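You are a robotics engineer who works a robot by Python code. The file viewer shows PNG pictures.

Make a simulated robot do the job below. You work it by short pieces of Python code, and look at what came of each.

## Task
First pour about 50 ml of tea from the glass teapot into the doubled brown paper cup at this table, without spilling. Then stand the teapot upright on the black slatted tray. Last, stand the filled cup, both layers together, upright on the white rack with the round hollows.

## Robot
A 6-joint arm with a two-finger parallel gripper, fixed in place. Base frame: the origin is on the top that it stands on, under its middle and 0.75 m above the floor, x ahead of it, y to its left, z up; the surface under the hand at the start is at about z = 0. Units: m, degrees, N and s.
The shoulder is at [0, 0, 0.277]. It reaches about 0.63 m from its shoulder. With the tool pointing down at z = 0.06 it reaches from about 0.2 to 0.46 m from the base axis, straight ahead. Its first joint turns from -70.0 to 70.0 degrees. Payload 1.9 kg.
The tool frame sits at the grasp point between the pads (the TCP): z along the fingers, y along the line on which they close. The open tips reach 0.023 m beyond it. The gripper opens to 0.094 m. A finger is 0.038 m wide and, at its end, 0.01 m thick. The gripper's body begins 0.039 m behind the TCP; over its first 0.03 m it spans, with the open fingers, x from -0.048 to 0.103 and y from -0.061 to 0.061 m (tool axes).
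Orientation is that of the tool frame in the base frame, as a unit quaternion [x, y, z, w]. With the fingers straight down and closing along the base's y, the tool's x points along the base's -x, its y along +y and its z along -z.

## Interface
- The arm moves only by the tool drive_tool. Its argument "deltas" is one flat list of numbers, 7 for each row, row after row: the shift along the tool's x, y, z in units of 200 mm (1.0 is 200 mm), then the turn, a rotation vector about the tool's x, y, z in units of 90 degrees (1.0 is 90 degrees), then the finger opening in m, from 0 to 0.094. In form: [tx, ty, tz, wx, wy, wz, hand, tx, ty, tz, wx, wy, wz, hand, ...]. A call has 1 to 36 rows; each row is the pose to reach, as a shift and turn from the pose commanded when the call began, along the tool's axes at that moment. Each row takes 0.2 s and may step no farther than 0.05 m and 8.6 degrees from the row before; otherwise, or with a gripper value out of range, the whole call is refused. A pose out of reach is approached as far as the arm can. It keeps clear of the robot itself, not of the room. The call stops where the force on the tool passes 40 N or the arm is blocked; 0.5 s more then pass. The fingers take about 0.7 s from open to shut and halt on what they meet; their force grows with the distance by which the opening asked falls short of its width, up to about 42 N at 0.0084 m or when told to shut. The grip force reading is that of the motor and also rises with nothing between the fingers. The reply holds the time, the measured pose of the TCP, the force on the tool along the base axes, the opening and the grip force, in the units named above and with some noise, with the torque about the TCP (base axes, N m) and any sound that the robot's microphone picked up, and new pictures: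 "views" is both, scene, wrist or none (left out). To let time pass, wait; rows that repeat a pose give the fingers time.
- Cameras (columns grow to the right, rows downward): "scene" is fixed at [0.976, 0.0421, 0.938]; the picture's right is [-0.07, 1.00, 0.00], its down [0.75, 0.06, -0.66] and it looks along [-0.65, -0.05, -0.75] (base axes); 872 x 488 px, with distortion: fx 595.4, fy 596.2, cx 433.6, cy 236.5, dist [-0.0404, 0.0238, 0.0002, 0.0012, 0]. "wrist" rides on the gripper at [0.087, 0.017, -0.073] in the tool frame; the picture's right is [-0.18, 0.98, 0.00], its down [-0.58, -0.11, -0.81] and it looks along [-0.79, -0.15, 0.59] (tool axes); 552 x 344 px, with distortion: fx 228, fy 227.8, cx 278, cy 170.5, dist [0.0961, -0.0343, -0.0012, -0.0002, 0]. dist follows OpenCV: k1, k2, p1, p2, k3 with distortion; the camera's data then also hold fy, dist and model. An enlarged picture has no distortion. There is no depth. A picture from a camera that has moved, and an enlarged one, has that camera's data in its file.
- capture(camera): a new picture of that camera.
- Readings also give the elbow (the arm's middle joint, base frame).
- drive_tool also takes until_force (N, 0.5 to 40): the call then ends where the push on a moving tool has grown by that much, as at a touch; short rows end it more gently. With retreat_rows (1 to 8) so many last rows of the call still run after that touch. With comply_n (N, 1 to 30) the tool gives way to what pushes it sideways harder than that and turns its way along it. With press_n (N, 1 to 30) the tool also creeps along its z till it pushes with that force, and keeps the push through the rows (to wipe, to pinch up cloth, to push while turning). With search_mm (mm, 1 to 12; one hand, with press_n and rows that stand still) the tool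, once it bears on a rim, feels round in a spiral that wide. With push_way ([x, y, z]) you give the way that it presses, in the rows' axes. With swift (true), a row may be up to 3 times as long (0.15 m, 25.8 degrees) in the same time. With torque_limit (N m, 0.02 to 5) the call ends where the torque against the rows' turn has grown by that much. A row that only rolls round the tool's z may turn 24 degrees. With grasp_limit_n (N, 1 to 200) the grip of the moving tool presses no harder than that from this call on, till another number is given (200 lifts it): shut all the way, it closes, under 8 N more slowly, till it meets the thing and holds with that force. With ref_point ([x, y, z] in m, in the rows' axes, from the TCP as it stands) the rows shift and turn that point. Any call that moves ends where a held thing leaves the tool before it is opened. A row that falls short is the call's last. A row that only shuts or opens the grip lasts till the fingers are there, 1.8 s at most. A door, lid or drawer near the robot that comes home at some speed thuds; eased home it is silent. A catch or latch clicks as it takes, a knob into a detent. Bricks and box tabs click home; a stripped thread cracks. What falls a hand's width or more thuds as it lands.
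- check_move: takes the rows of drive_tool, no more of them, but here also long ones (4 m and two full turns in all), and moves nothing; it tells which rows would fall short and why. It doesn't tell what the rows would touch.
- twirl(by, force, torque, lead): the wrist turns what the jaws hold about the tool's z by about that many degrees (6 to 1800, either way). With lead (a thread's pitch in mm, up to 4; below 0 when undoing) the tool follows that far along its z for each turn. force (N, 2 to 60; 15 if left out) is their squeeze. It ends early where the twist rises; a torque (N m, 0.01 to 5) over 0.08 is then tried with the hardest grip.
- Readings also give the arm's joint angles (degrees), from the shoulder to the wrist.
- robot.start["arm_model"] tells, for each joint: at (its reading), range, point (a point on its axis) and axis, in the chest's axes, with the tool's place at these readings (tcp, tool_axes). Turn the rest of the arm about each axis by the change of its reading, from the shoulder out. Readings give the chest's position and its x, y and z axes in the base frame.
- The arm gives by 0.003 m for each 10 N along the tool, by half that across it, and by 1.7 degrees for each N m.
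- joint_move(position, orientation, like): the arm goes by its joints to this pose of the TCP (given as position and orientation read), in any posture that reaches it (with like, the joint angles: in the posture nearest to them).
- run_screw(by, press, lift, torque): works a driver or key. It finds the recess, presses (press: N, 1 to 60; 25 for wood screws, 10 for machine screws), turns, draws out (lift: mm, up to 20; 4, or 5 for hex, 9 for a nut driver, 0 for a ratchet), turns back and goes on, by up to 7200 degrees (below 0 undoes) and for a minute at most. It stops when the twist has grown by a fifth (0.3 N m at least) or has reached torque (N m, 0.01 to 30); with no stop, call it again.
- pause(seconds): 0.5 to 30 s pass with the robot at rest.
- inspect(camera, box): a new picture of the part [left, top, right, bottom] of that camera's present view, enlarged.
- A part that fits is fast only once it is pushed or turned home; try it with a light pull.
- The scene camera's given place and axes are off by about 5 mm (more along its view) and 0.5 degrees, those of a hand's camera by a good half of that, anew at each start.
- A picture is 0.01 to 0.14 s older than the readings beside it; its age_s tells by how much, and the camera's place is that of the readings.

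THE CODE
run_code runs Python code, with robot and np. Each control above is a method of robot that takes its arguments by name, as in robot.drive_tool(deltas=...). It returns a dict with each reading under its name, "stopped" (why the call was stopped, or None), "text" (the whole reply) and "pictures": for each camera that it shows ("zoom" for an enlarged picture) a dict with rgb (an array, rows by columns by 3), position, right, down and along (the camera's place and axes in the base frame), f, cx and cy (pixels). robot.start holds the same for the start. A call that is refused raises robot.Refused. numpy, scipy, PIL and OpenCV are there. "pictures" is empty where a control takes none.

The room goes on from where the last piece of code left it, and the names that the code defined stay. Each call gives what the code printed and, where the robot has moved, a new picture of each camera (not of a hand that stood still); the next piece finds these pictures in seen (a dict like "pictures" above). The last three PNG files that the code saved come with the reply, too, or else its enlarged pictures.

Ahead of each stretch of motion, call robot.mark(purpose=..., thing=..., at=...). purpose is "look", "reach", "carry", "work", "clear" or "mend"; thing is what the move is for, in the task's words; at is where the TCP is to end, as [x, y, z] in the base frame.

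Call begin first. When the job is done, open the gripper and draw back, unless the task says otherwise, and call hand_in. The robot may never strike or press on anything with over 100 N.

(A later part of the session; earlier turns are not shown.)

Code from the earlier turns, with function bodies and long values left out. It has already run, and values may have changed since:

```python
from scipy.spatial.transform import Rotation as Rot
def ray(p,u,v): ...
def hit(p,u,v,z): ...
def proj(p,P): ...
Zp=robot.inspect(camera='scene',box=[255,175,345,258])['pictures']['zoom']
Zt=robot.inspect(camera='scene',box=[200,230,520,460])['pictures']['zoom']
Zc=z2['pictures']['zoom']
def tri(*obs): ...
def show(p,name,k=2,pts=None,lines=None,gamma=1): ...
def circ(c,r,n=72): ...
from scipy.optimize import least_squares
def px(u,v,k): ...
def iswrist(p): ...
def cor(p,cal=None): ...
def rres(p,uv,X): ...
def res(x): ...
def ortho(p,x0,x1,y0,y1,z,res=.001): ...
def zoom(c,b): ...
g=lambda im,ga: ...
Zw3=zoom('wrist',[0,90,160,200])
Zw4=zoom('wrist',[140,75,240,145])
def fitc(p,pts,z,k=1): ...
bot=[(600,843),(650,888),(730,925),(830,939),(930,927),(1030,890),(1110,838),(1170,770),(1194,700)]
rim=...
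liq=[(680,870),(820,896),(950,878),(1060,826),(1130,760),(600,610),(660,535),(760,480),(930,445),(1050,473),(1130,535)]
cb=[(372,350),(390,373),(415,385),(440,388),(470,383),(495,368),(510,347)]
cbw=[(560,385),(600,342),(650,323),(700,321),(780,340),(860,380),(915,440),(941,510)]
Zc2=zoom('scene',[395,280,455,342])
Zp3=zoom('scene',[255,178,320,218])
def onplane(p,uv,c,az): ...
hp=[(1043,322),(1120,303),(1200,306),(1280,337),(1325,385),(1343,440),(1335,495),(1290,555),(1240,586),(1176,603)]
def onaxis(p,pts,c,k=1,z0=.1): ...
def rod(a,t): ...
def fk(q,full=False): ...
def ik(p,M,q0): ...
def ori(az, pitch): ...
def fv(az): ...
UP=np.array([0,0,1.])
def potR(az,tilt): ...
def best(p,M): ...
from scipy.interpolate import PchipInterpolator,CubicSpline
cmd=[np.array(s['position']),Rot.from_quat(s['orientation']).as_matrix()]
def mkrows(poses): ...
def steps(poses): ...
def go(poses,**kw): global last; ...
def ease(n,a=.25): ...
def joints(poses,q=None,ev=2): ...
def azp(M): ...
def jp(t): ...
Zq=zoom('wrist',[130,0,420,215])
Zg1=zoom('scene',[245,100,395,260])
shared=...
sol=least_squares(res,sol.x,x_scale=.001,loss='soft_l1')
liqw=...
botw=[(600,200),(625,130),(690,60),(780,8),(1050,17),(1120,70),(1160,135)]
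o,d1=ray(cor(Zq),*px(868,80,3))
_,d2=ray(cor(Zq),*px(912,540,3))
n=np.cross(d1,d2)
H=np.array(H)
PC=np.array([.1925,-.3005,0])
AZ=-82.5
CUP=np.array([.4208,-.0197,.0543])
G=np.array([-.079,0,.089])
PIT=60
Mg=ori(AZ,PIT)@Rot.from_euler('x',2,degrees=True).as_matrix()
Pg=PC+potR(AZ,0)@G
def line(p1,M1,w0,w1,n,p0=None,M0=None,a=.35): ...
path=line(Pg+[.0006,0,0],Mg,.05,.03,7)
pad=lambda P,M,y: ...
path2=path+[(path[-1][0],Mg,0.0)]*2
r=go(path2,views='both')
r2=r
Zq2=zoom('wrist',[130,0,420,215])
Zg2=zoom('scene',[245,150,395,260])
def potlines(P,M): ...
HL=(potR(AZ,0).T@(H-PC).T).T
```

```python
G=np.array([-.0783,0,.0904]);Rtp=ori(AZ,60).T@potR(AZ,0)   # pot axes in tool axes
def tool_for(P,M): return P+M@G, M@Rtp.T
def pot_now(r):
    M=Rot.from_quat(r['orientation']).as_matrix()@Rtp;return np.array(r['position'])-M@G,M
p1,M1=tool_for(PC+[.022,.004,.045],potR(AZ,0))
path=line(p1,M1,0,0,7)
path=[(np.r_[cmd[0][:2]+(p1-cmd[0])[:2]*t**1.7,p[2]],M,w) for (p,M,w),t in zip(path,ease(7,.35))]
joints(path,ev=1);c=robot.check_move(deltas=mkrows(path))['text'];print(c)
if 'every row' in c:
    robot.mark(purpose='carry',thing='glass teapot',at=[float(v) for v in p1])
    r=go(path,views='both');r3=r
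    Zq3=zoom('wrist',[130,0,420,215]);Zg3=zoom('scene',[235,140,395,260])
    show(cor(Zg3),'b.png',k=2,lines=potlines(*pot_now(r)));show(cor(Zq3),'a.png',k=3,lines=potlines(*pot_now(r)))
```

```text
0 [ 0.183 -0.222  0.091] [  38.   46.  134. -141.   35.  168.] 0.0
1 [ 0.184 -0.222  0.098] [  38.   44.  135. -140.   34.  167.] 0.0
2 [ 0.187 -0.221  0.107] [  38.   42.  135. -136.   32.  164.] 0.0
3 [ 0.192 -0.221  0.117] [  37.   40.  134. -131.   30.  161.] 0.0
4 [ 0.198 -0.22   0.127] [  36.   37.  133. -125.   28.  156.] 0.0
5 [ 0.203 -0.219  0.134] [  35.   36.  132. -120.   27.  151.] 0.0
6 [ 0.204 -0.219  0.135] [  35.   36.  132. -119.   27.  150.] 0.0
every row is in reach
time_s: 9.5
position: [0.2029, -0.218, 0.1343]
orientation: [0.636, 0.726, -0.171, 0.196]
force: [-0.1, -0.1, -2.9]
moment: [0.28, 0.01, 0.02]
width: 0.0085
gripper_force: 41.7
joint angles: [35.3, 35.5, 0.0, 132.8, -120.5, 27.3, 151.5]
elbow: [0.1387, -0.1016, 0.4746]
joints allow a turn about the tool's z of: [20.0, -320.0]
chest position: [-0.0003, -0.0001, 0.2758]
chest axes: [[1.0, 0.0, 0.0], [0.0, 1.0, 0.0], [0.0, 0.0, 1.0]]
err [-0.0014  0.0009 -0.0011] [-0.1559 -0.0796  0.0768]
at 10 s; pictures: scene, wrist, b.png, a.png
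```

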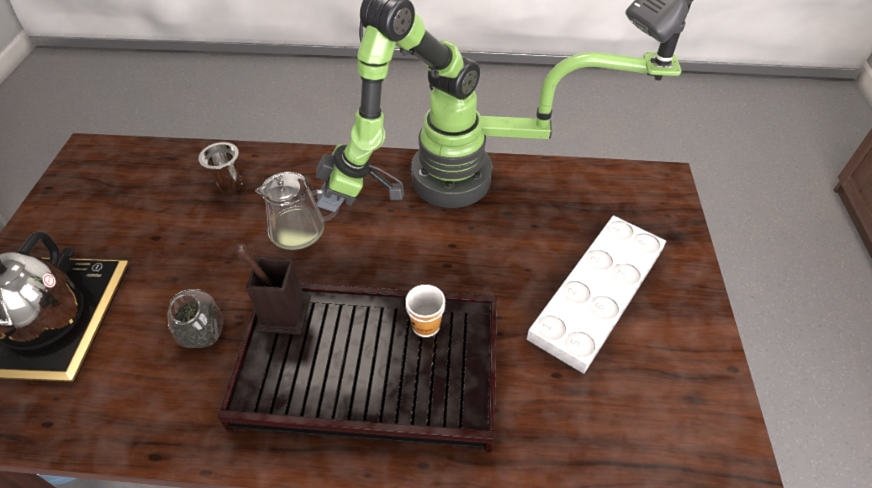

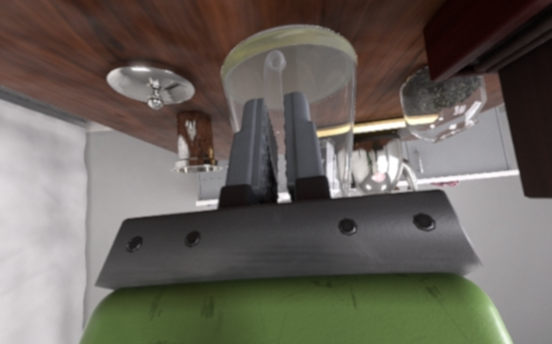

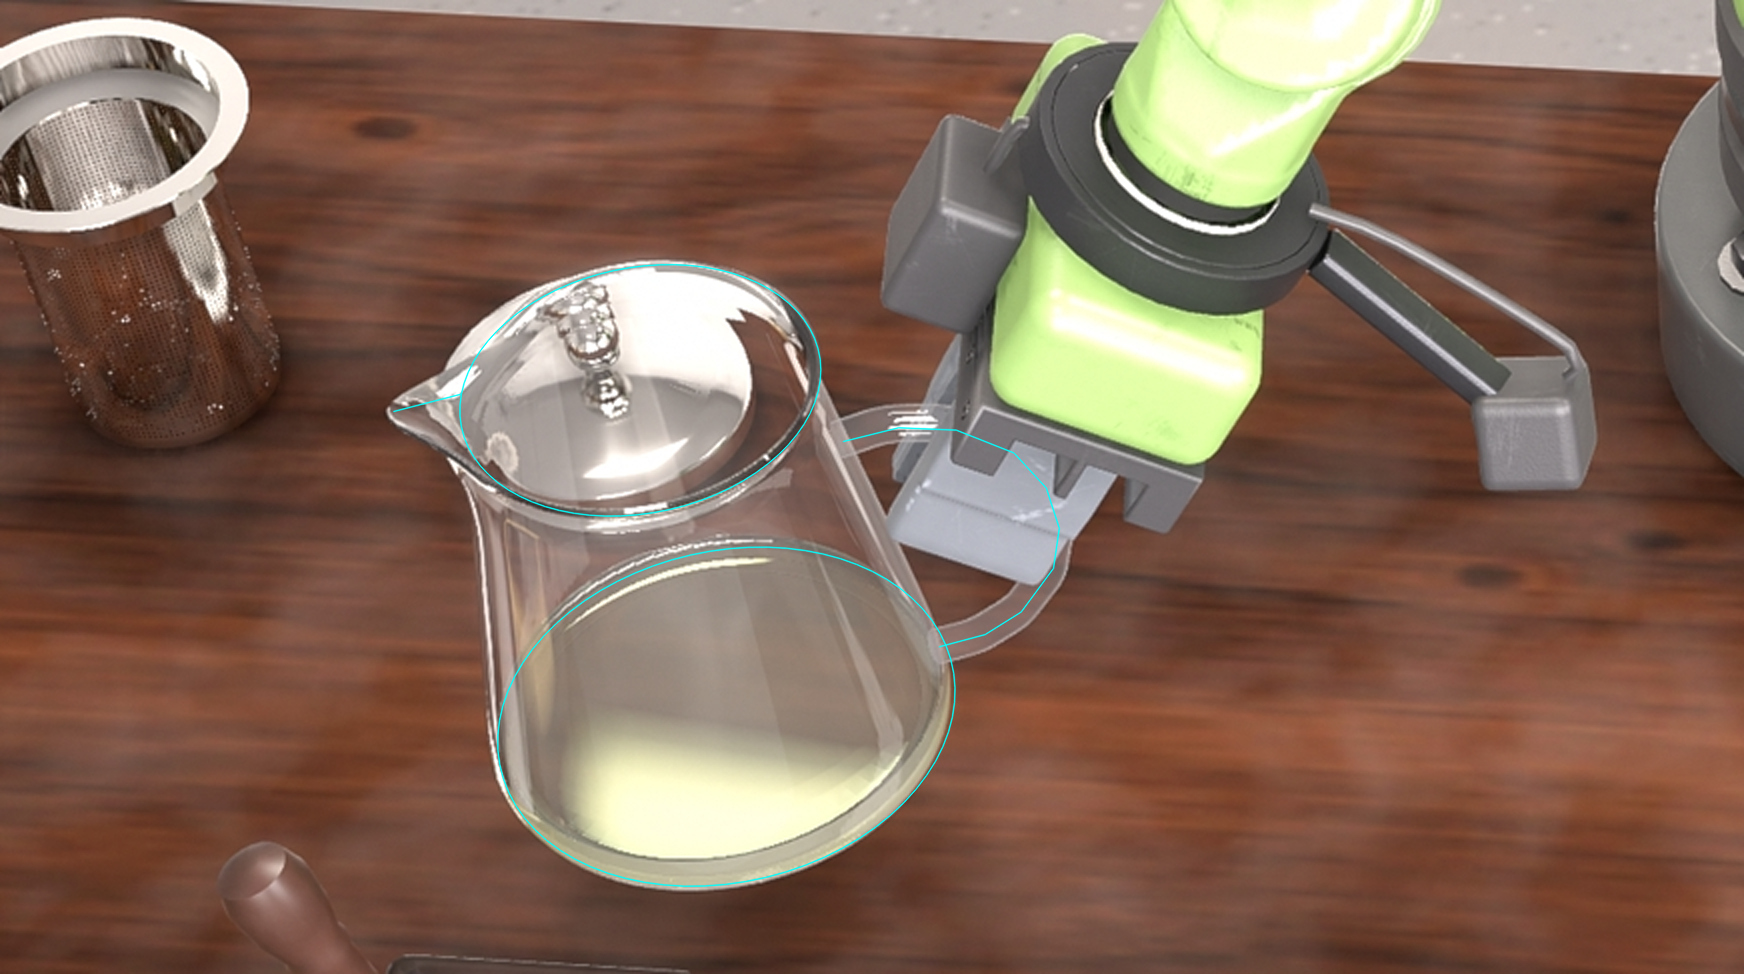

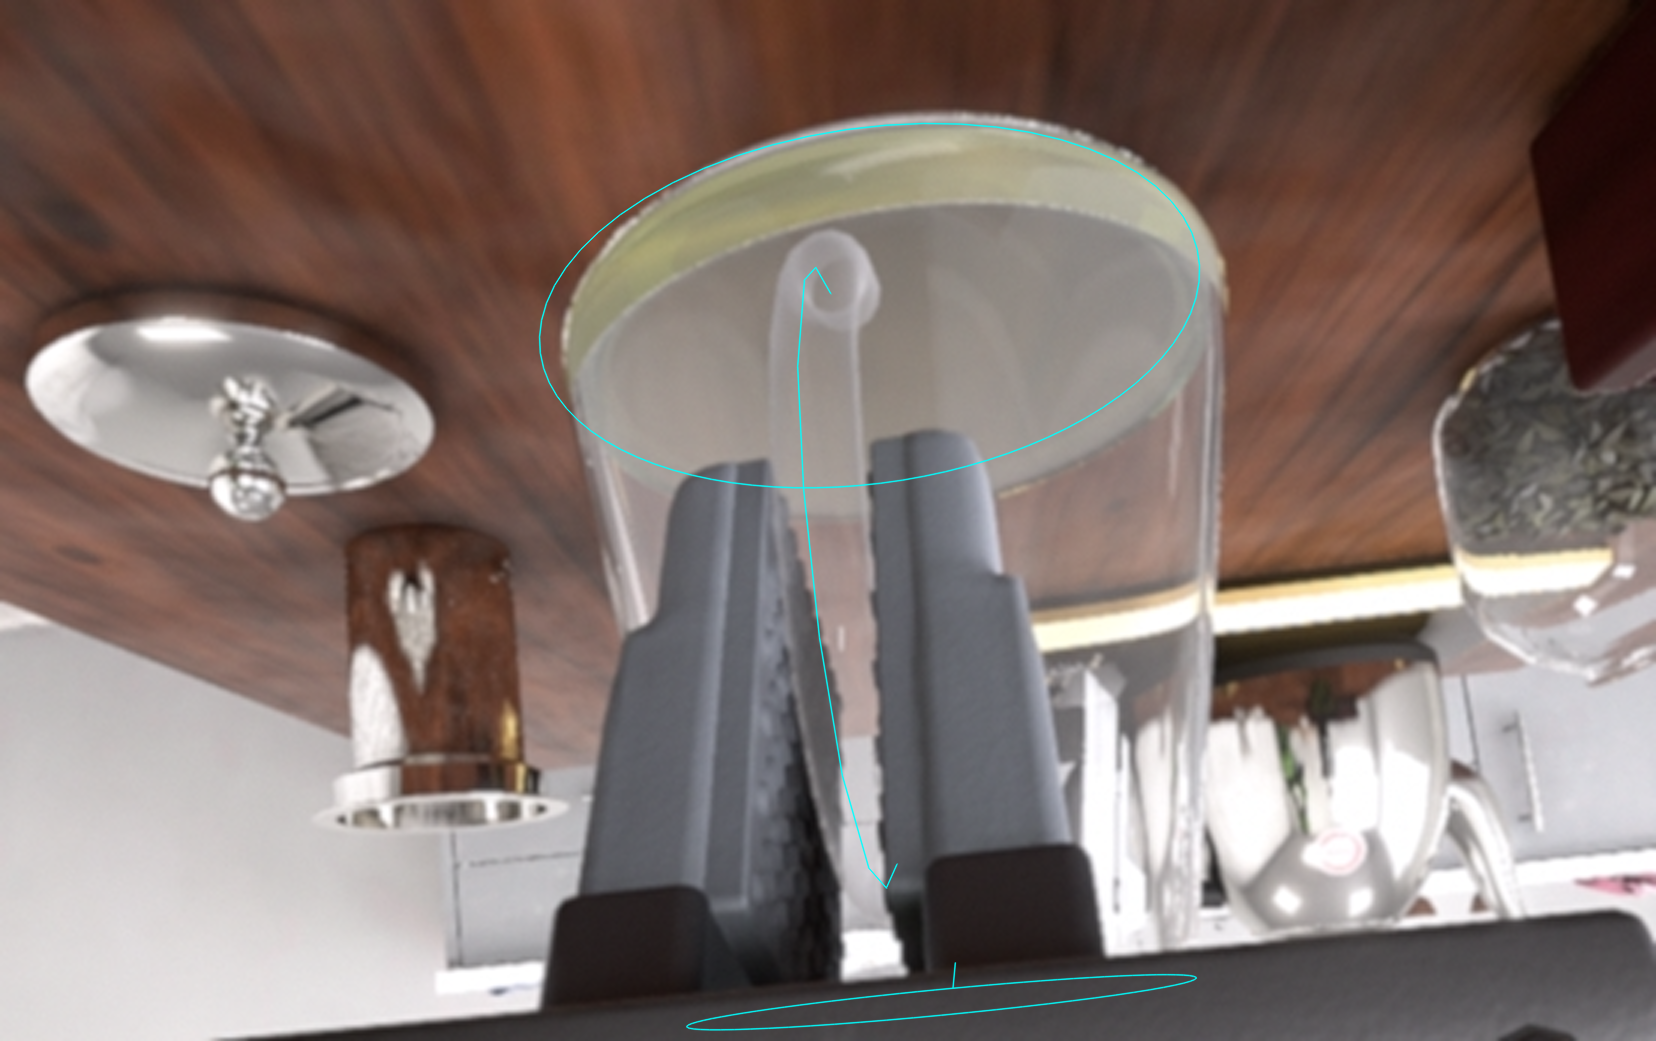

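```python
M2=Rot.from_quat(r2['orientation']).as_matrix()
Rtp=Rot.from_euler('x',.4,degrees=True).as_matrix()@M2.T@potR(AZ,0);G=potR(AZ,0).T@(np.array(r2['position'])-PC);G[1]=0;print(G)
LIP=np.array([.0565,0,.1133])
zz=[.003,.008,.014,.027,.098,.108,.118];ri=[.048,.0528,.053,.052,.0405,.0385,.0395]
g3=np.stack(np.meshgrid(np.arange(-.055,.055,.001),np.arange(-.055,.055,.001),np.arange(.0035,.118,.001)),-1).reshape(-1,3)
g3=g3[np.hypot(g3[:,0],g3[:,1])<np.interp(g3[:,2],zz,ri)]
print('vol',(g3[:,2]<.0145).sum()/1000,len(g3)/1000)
for t in range(56,98,3):
    u=potR(0,t)[2];h=g3@u
    print(t,[(h<np.array(L)@u).sum()//1000 for L in (LIP,[.048,0,.112],[.0395,0,.118],[.041,0,.098])])
# outer surface points
ro=[.05,.0555,.0558,.0545,.043,.041,.042];zo=[0]+zz[1:]
SURF=np.vstack([circ([0,0,z],np.interp(z,zo,ro),36) for z in np.arange(0,.119,.004)]+[circ([0,0,0],r_,36) for r_ in(.01,.02,.03,.04)]+[np.linspace([.044,0,.092],[.058,0,.112],8)])
def clear(P,M):
    X=P+SURF@M.T
    d=np.hypot(*(X[:,:2]-CUP[:2]).T)
    cup=np.hypot(np.maximum(d-.0325,0),np.maximum(X[:,2]-.1295,0)).min()
    def box(lo,hi): return np.linalg.norm(np.maximum(0,np.maximum(np.array(lo)-X,X-np.array(hi))),axis=1).min()
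    return np.round([cup,box([.352,-.33,0],[.615,.105,.062]),box([.385,-.305,0],[.455,-.236,.175])],3)
def lippose(L,az,t):
    M=potR(az,t);return np.array(L)-M@LIP,M
Mn=cmd[1]@Rtp;Pn=cmd[0]-Mn@G;L0=Pn+Mn@LIP;print(L0)
AP=-95
LP=lambda z,b=.010:CUP*[1,1,0]-b*fv(AP)+UP*z
K=np.array([[*L0,AZ,0],[.27,-.275,.20,-75,1],[.345,-.125,.235,-70,8],[.397,-.035,.215,-78,30],[*LP(.156),-90,58]])
f=CubicSpline([0,.2,.5,.76,1],K,bc_type='natural')
ts=ease(30,.2);path=[];dM=Rot.from_matrix(potR(AZ,0).T@Mn).as_rotvec()
for t,k in zip(ts,f(ts)):
    M=potR(k[3],k[4])@Rot.from_rotvec(dM*max(0,1-4*t)).as_matrix();P=k[:3]-M@LIP
    path.append((*tool_for(P,M),0));print(k,clear(P,M))
print(steps(path));joints(path)
```

```text
[-0.078   0.      0.0904]
vol 92.623 781.551
56 [np.int64(243), np.int64(302), np.int64(410), np.int64(283)]
59 [np.int64(204), np.int64(262), np.int64(367), np.int64(251)]
62 [np.int64(167), np.int64(225), np.int64(325), np.int64(221)]
65 [np.int64(135), np.int64(190), np.int64(284), np.int64(194)]
68 [np.int64(105), np.int64(157), np.int64(246), np.int64(167)]
71 [np.int64(79), np.int64(127), np.int64(210), np.int64(143)]
74 [np.int64(56), np.int64(100), np.int64(175), np.int64(120)]
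77 [np.int64(36), np.int64(75), np.int64(143), np.int64(98)]
80 [np.int64(20), np.int64(53), np.int64(113), np.int64(79)]
83 [np.int64(8), np.int64(34), np.int64(85), np.int64(60)]
86 [np.int64(1), np.int64(18), np.int64(60), np.int64(44)]
89 [np.int64(0), np.int64(6), np.int64(38), np.int64(29)]
92 [np.int64(0), np.int64(0), np.int64(19), np.int64(16)]
95 [np.int64(0), np.int64(0), np.int64(5), np.int64(6)]
[ 0.223  -0.3521  0.1584]
[  0.2235  -0.3513   0.1588 -82.412    0.0096] [0.255 0.079 0.112]
[  0.2258  -0.3478   0.161  -82.0256   0.0517] [0.251 0.077 0.11 ]
[  0.2303  -0.3409   0.1652 -81.2632   0.1354] [0.243 0.074 0.107]
[  0.2369  -0.3306   0.1715 -80.1418   0.2618] [0.231 0.069 0.101]
[  0.2452  -0.3173   0.1791 -78.7577   0.4278] [0.217 0.063 0.095]
[  0.2546  -0.302    0.1874 -77.2641   0.6276] [0.2   0.058 0.087]
[  0.2643  -0.2853   0.1955 -75.8095   0.8544] [0.182 0.055 0.079]
[  0.2742  -0.2673   0.2031 -74.4381   1.1125] [0.163 0.052 0.073]
[  0.2843  -0.248    0.2102 -73.177    1.4328] [0.142 0.05  0.07 ]
[  0.2945  -0.2277   0.2165 -72.063    1.8744] [0.121 0.05  0.071]
[  0.3048  -0.2068   0.2222 -71.1334   2.4981] [0.1   0.052 0.077]
[  0.3151  -0.1856   0.2269 -70.4255   3.3649] [0.078 0.054 0.086]
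[  0.3253  -0.1647   0.2307 -69.9766   4.5357] [0.057 0.057 0.099]
[  0.3353  -0.1442   0.2334 -69.8241   6.0714] [0.037 0.06  0.115]
[  0.3451  -0.1247   0.235  -70.0054   8.0329] [0.021 0.062 0.131]
[  0.3547  -0.1064   0.2354 -70.5436  10.4624] [0.01  0.063 0.144]
[  0.3638  -0.0896   0.2344 -71.4084  13.3307] [0.003 0.064 0.158]
[  0.3724  -0.0742   0.2322 -72.5566  16.5919] [0.    0.064 0.171]
[  0.3805  -0.0605   0.2287 -73.9449  20.1995] [0.    0.063 0.182]
[  0.3879  -0.0486   0.2239 -75.5302  24.1076] [0.001 0.061 0.192]
[  0.3946  -0.0385   0.2178 -77.2692  28.2698] [0.008 0.059 0.201]
[  0.4004  -0.0304   0.2104 -79.1196  32.6406] [0.015 0.056 0.208]
[  0.4054  -0.0241   0.2017 -81.0541  37.1818] [0.02  0.053 0.213]
[  0.4098  -0.0193   0.1921 -83.0566  41.8614] [0.025 0.05  0.217]
[  0.4136  -0.0157   0.1819 -85.0745  46.5616] [0.026 0.047 0.22 ]
[  0.4168  -0.0132   0.1723 -86.918   50.8464] [0.025 0.044 0.223]
[  0.4192  -0.0115   0.1645 -88.3966  54.2792] [0.024 0.042 0.225]
[  0.4207  -0.0104   0.1592 -89.3932  56.592 ] [0.022 0.04  0.226]
[  0.4215  -0.0099   0.1566 -89.8917  57.7487] [0.021 0.039 0.226]
[  0.4217  -0.0097   0.156  -90.      58.    ] [0.021 0.039 0.227]
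(np.float64(0.023699836393671226), np.float64(5.114791063679508))
0 [ 0.205 -0.218  0.136] [  35.   35.  132. -118.   27.  150.] 0.0
2 [ 0.209 -0.208  0.143] [  33.   34.  133. -114.   27.  147.] 0.0
4 [ 0.218 -0.185  0.157] [  27.   29.  134. -103.   27.  138.] 0.0
6 [ 0.231 -0.155  0.175] [ 19.  25. 134. -87.  29. 125.] 0.0
8 [ 0.245 -0.119  0.191] [ 10.  22. 132. -73.  33. 113.] 0.0
10 [ 0.261 -0.079  0.205] [  1.  20. 128. -61.  40. 104.] 0.0
12 [ 0.279 -0.037  0.219] [ -7.  20. 120. -52.  48.  95.] 0.0
14 [0.299 0.003 0.231] [-13.  23. 110. -45.  58.  87.] 0.0
16 [0.32  0.04  0.243] [-16.  27.  97. -38.  68.  79.] 0.0
18 [0.343 0.068 0.254] [-16.  32.  83. -33.  79.  72.] 0.0
20 [0.366 0.088 0.261] [-14.  38.  69. -28.  88.  66.] 0.0
22 [0.387 0.095 0.265] [-11.  44.  57. -22.  96.  62.] 0.0
24 [0.404 0.093 0.264] [ -6.  49.  49. -14. 100.  58.] 0.0
26 [0.416 0.086 0.26 ] [ -2.  52.  46.  -7. 101.  56.] 0.0
28 [0.421 0.081 0.258] [ -0.  53.  45.  -3. 100.  55.] 0.0
29 [0.422 0.081 0.258] [ -0.  53.  45.  -3. 100.  55.] 0.0
at 10 s; pictures: none, as the robot has not moved
```

```python
K=np.array([[*L0,AZ,0],[.26,-.27,.20,-75,1],[.32,-.115,.245,-70,7],[.38,-.015,.23,-78,28],[*LP(.156),-90,58]])
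f=CubicSpline([0,.2,.5,.76,1],K,bc_type='natural')
ts=ease(28,.2);path=[];cl=[]
for t,k in zip(ts,f(ts)):
    M=potR(k[3],k[4])@Rot.from_rotvec(dM*max(0,1-4*t)).as_matrix();P=k[:3]-M@LIP
    path.append((*tool_for(P,M),0));cl.append(clear(P,M))
cl=np.array(cl);print(cl.T);print(steps(path));joints(path,ev=4)
c=robot.check_move(deltas=mkrows(path))['text'];print(c)
if 'every row' in c and cl.min()>=.018:
    robot.mark(purpose='carry',thing='glass teapot',at=[float(v) for v in path[-1][0]])
    r=go(path,views='both');r4=r
    Zq4=zoom('wrist',[130,0,420,215]);Zg4=zoom('scene',[370,230,530,345])
    show(cor(Zg4),'b.png',k=2,lines=potlines(*pot_now(r)));show(cor(Zq4),'a.png',k=3,lines=potlines(*pot_now(r)))
```

```text
[[0.255 0.25  0.241 0.228 0.212 0.194 0.175 0.156 0.136 0.115 0.095 0.075 0.058 0.043 0.034 0.028 0.026 0.027 0.032 0.037 0.041 0.042 0.04  0.035
  0.029 0.024 0.021 0.021]
 [0.079 0.078 0.075 0.07  0.066 0.063 0.062 0.061 0.061 0.062 0.065 0.068 0.071 0.074 0.076 0.077 0.077 0.076 0.074 0.071 0.066 0.061 0.055 0.049
  0.044 0.041 0.039 0.039]
 [0.112 0.111 0.107 0.103 0.097 0.091 0.086 0.085 0.087 0.093 0.102 0.115 0.132 0.15  0.168 0.183 0.197 0.209 0.22  0.227 0.231 0.232 0.231 0.23
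  0.229 0.227 0.227 0.227]]
(np.float64(0.026248675391809716), np.float64(5.855078227049477))
0 [ 0.205 -0.218  0.136] [  35.   35.  132. -118.   27.  150.] 0.0
4 [ 0.215 -0.177  0.16 ] [  26.   28.  136. -103.   27.  138.] 0.0
8 [ 0.235 -0.1    0.197] [  6.  18. 135. -71.  35. 114.] 0.0
12 [ 0.264 -0.01   0.231] [-13.  17. 122. -50.  53.  96.] 0.0
16 [0.311 0.076 0.26 ] [-21.  26.  93. -37.  76.  80.] 0.0
20 [0.367 0.115 0.274] [-16.  40.  62. -25.  94.  67.] 0.0
24 [0.413 0.091 0.263] [ -3.  51.  47.  -7. 100.  58.] 0.0
27 [0.422 0.081 0.258] [ -0.  53.  45.  -3. 100.  55.] 0.0
every row is in reach
time_s: 15.4
position: [0.4231, 0.0819, 0.2581]
orientation: [0.686, 0.687, 0.162, -0.176]
force: [0.0, -0.6, -3.9]
moment: [0.01, 0.01, 0.0]
width: 0.0085
gripper_force: 41.7
joint angles: [-0.6, 53.6, 0.0, 44.4, -3.4, 100.9, 55.7]
elbow: [0.2219, 0.0016, 0.4077]
joints allow a turn about the tool's z of: [110.0, -220.0]
chest position: [-0.0003, -0.0001, 0.2758]
chest axes: [[1.0, 0.0, 0.0], [0.0, 1.0, 0.0], [0.0, 0.0, 1.0]]
err [0.0014 0.0009 0.0002] [-0.3624  0.0194 -0.0732]
at 15 s; pictures: scene, wrist, b.png, a.png
```

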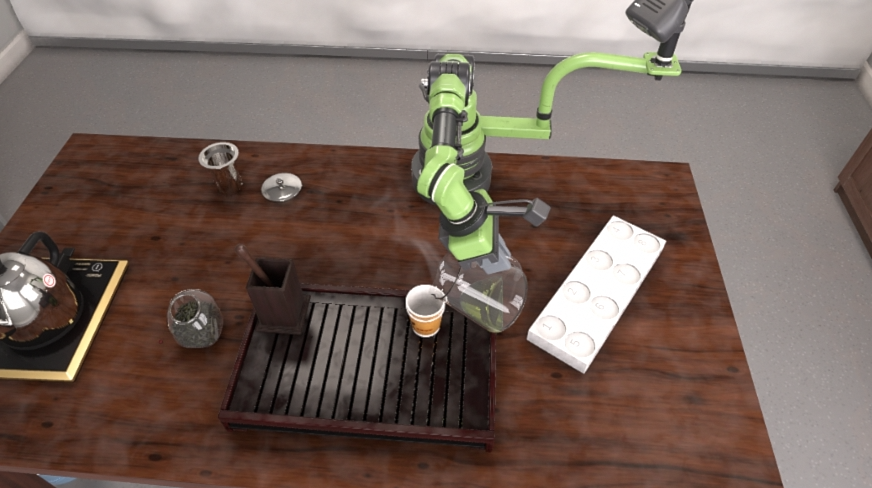

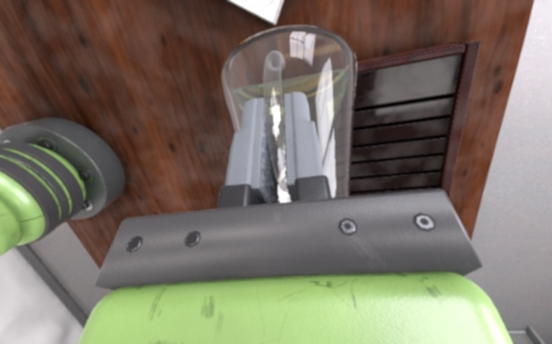

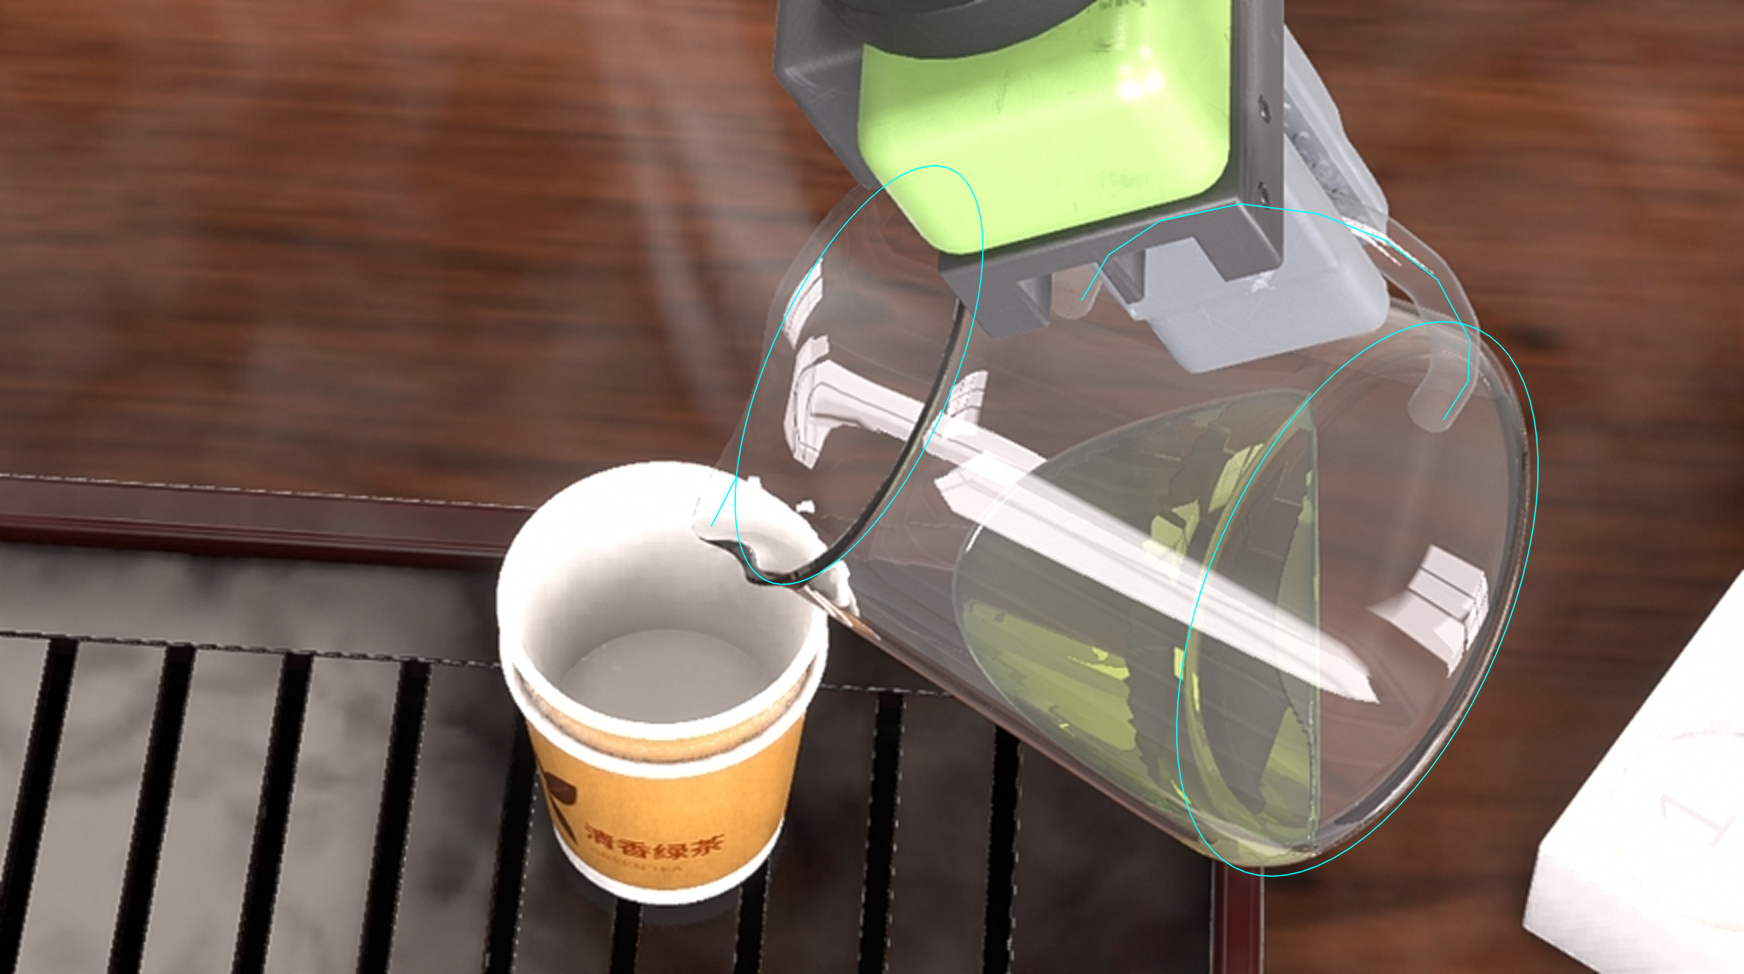

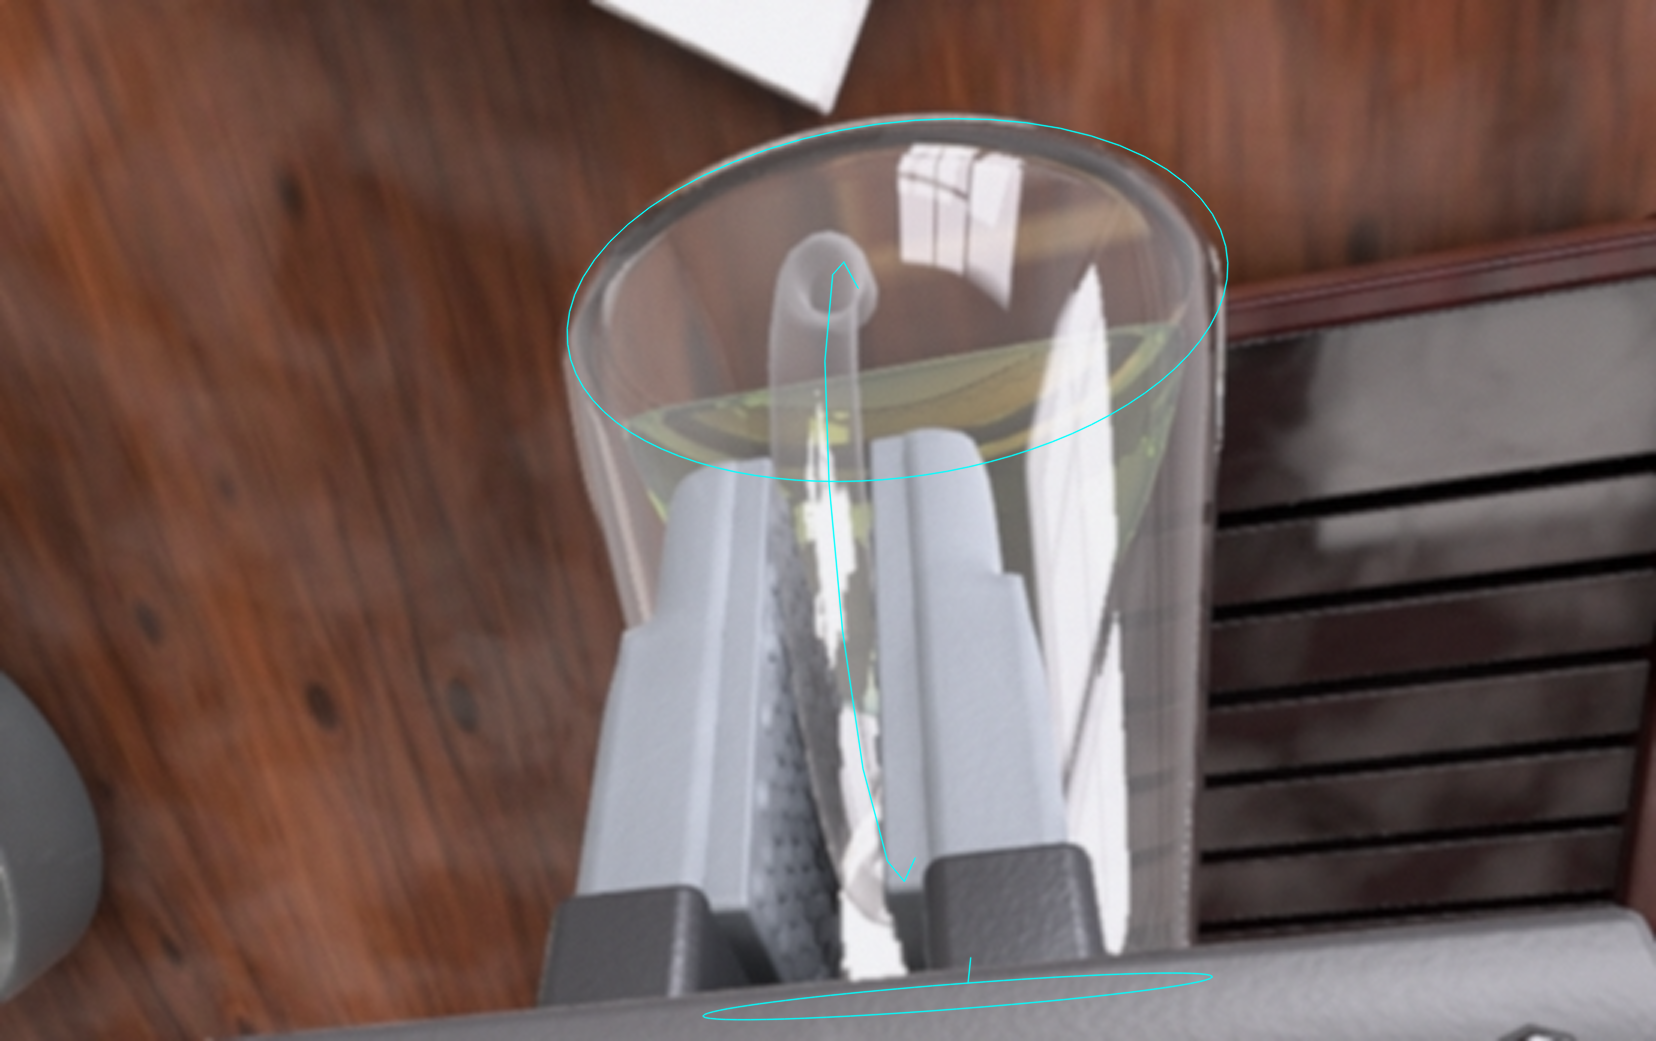

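```python
Rtp=Rot.from_euler('x',-.4,degrees=True).as_matrix()@M2.T@potR(AZ,0)
AP=-97
state=np.array([*(cmd[0]+(cmd[1]@Rtp)@(LIP-G)),-90,58.])
OFF=np.array([-.001,0,0])
def pourpath(k1,n,a=.35):
    return [(*tool_for(*lippose(k[:3],k[3],k[4])),0) for k in (state+(np.array(k1)-state)*t for t in ease(n,a))]
def rcup(z): return .0245+(z-.0795)*(.0288-.0245)/(.128-.0795)
def vcup(z): a,b=rcup(.0795),rcup(z);return np.pi*(z-.0795)*(a*a+a*b+b*b)/3*1e6
from scipy.optimize import brentq
zl=lambda v:brentq(lambda z:vcup(z)-v,.07,.14)
print('floor',onaxis(Zc2,[(690,473),(760,413),(885,381),(1000,407),(1078,470)],CUP,2,.07),'rim',onaxis(Zc2,[(612,390),(680,492),(870,558),(1050,505),(1140,395)],CUP,2))
print([round(zl(v),4) for v in(0,25,50)])
def look():
    z=zoom('scene',[385,255,505,340])
    def arc(v): c=circ([*CUP[:2],zl(v)],rcup(zl(v)));return c[38:46]
    show(cor(z),'a.png',lines=[arc(v) for v in(0,25,50)],gamma=1.3);return z
k1=[*(LP(.142)+OFF),AP,72];path=pourpath(k1,14,.5);print(clear(*lippose(k1[:3],AP,72)));joints(path,ev=6)
robot.mark(purpose='work',thing='pour tea from the glass teapot into the doubled paper cup',at=[float(v) for v in path[-1][0]])
r=go(path);state=np.array(k1);Zl=look()
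```

```text
floor (array([0.0807, 0.0249]), 0.00025) rim (array([0.1277, 0.0285]), 0.00029)
[0.0795, 0.0922, 0.1038]
[0.011 0.048 0.227]
0 [0.422 0.081 0.258] [ -0.  55.  43.  -4. 103.  55.] 0.0
6 [0.426 0.068 0.261] [  4.  54.  45.   4. 102.  53.] 0.0
12 [0.429 0.053 0.263] [ 8. 54. 50. 12. 99. 50.] 0.0
13 [0.429 0.053 0.263] [ 8. 54. 50. 12. 99. 50.] 0.0
time_s: 18.3
position: [0.4292, 0.0544, 0.2633]
orientation: [0.697, 0.621, 0.256, -0.251]
force: [0.3, 0.0, -3.8]
moment: [-0.08, -0.02, -0.02]
width: 0.0085
gripper_force: 42.1
joint angles: [7.8, 53.9, 0.0, 49.4, 11.7, 99.5, 50.4]
elbow: [0.2181, -0.0287, 0.407]
joints allow a turn about the tool's z of: [120.0, -220.0]
chest position: [-0.0003, -0.0001, 0.2758]
chest axes: [[1.0, 0.0, 0.0], [0.0, 1.0, 0.0], [0.0, 0.0, 1.0]]
err [0.0005 0.0013 0.0004] [-0.0197  0.315  -0.1059]
at 18 s; pictures: scene, wrist, a.png
```

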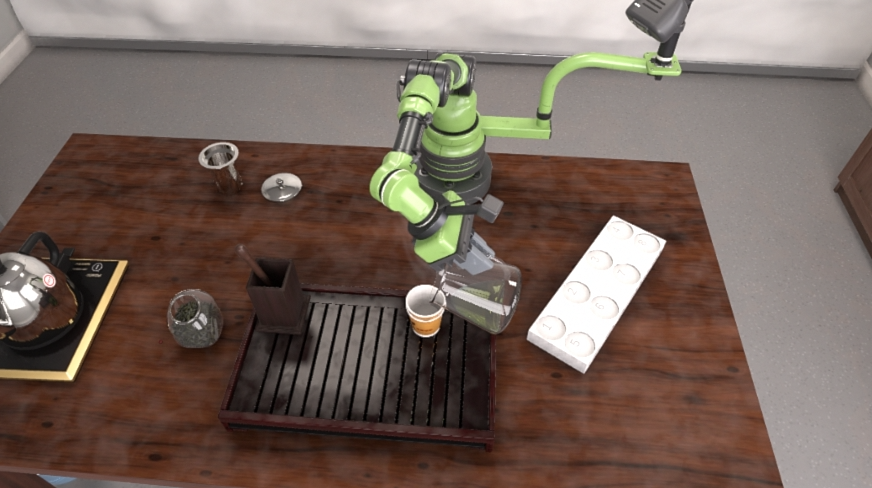

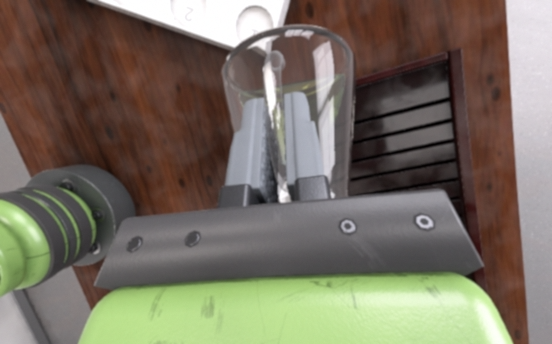

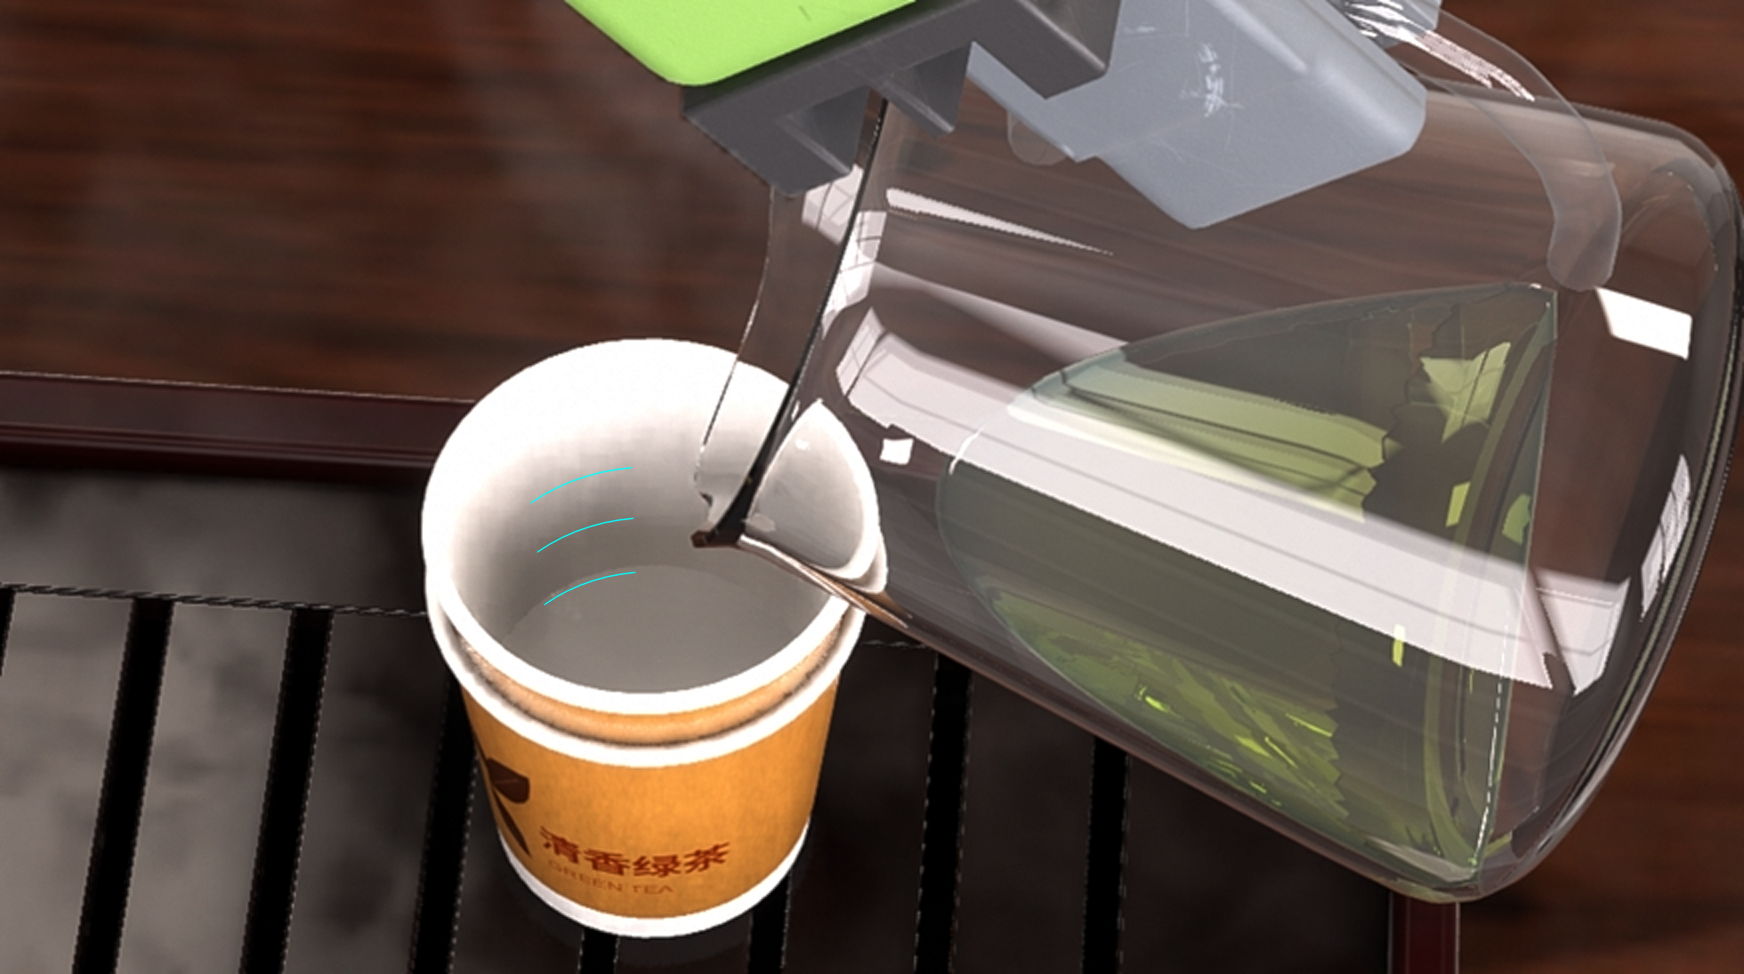

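```python
def rcup(z): return .0246+(z-.0803)*(.0288-.0246)/(.1285-.0803)
def vcup(z): a,b=rcup(.0803),rcup(z);return np.pi*(z-.0803)*(a*a+a*b+b*b)/3*1e6
k1=[*(LP(.139,.009)+OFF),AP,81];path=pourpath(k1,13,.4);print(clear(*lippose(k1[:3],AP,81)))
r=go(path);state=np.array(k1);Zl=look()
```

```text
[0.008 0.062 0.223]
time_s: 21.1
position: [0.4264, 0.0315, 0.2689]
orientation: [0.674, 0.602, 0.311, -0.295]
force: [0.1, 0.4, -3.4]
moment: [-0.13, 0.01, -0.03]
width: 0.0085
gripper_force: 42.4
joint angles: [13.0, 55.0, 0.0, 50.5, 17.1, 104.7, 41.6]
elbow: [0.2186, -0.05, 0.406]
joints allow a turn about the tool's z of: [130.0, -210.0]
chest position: [-0.0003, -0.0001, 0.2758]
chest axes: [[1.0, 0.0, 0.0], [0.0, 1.0, 0.0], [0.0, 0.0, 1.0]]
err [ 0.0002 -0.0011  0.0006] [-0.2948  0.048  -0.2539]
at 21 s; pictures: scene, wrist, a.png
```

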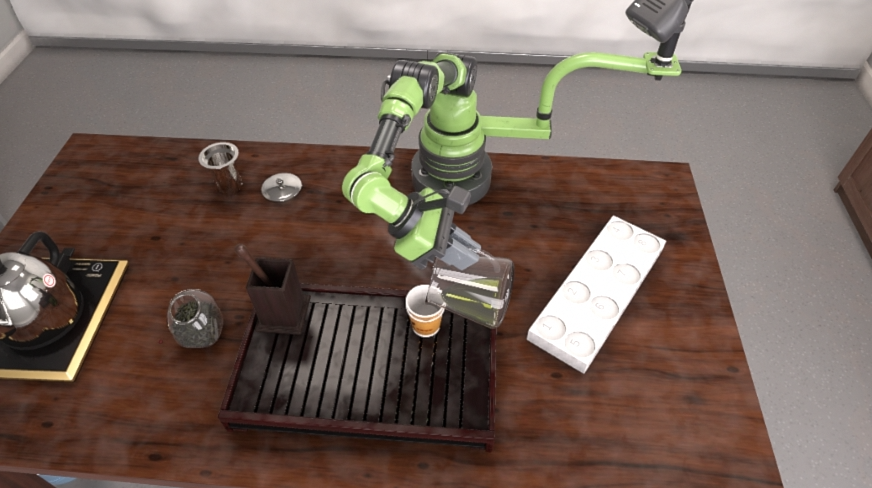

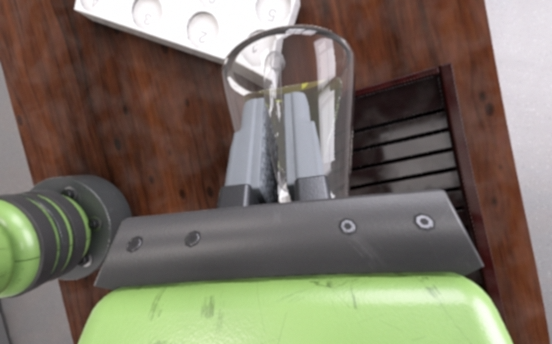

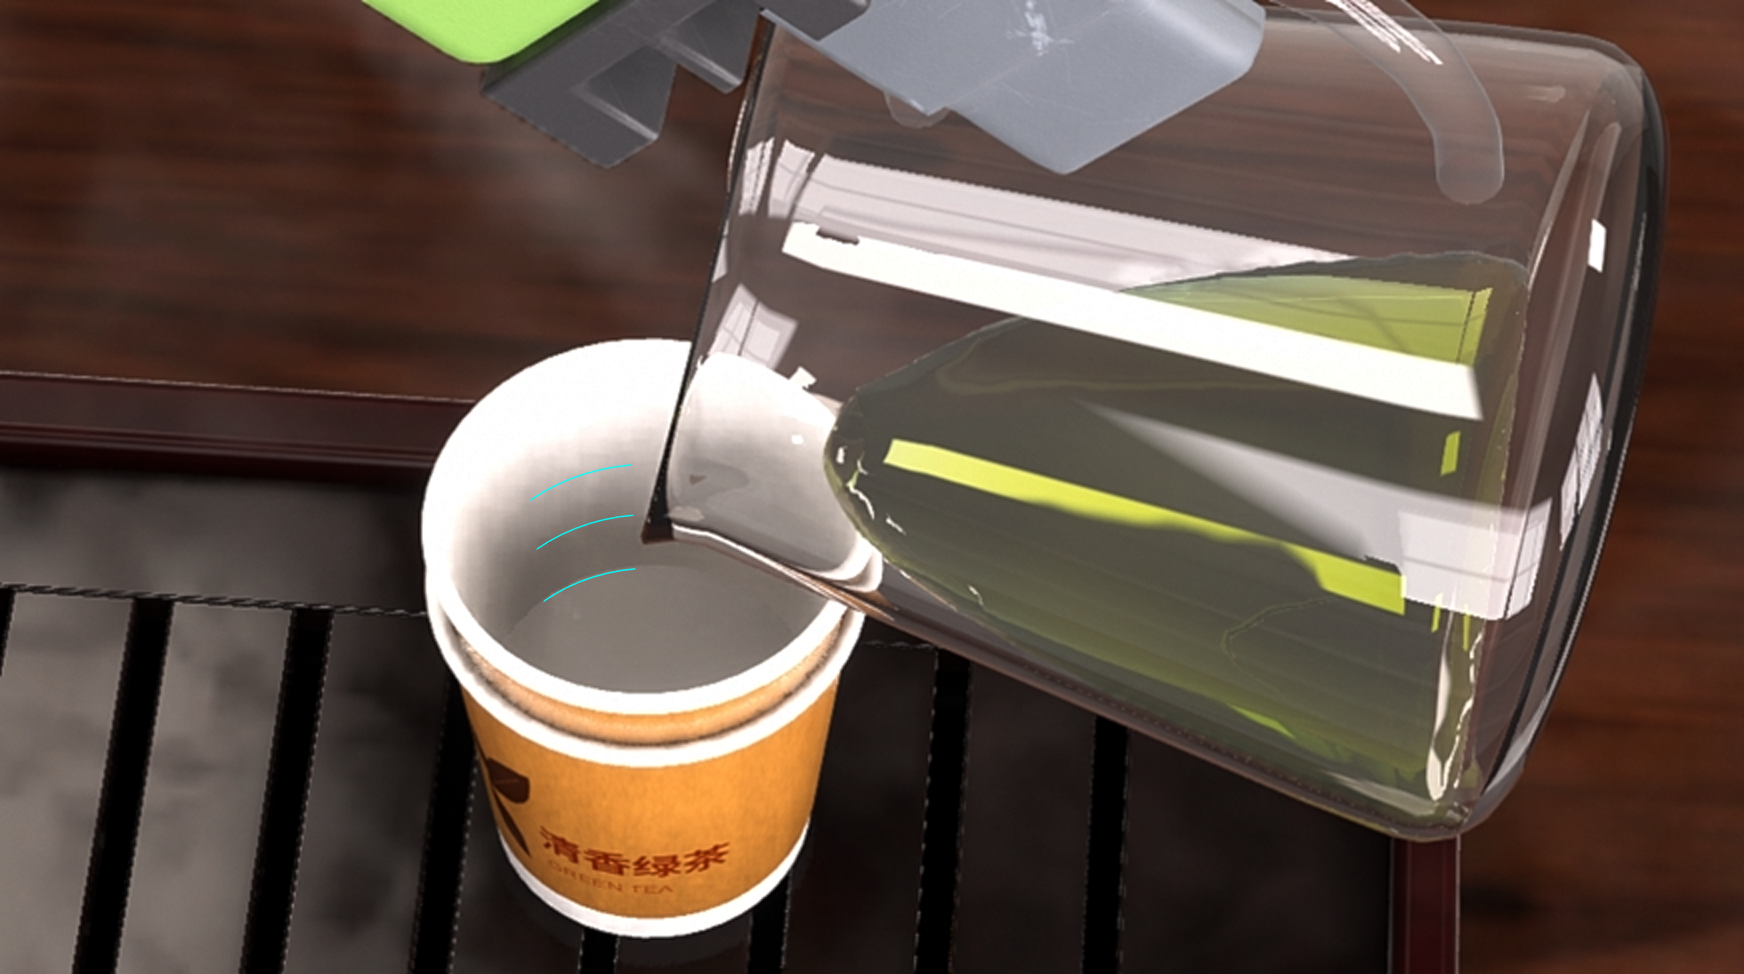

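```python
k1=[*(LP(.138,.013)+OFF),AP,87];path=pourpath(k1,12,.3)
r=go(path);state=np.array(k1);Zl=look()
```

```text
time_s: 24.7
position: [0.4261, 0.0226, 0.2703]
orientation: [0.655, 0.587, 0.344, -0.327]
force: [0.3, 0.0, -2.4]
moment: [-0.13, 0.03, -0.03]
width: 0.0085
gripper_force: 42.1
joint angles: [15.8, 57.0, 0.0, 49.4, 19.9, 109.4, 36.7]
elbow: [0.2208, -0.0607, 0.3978]
joints allow a turn about the tool's z of: [130.0, -200.0]
chest position: [-0.0003, -0.0001, 0.2758]
chest axes: [[1.0, 0.0, 0.0], [0.0, 1.0, 0.0], [0.0, 0.0, 1.0]]
err [ 0.0011 -0.0003 -0.0008] [-0.319   0.2837 -0.0627]
at 25 s; pictures: scene, wrist, a.png
```

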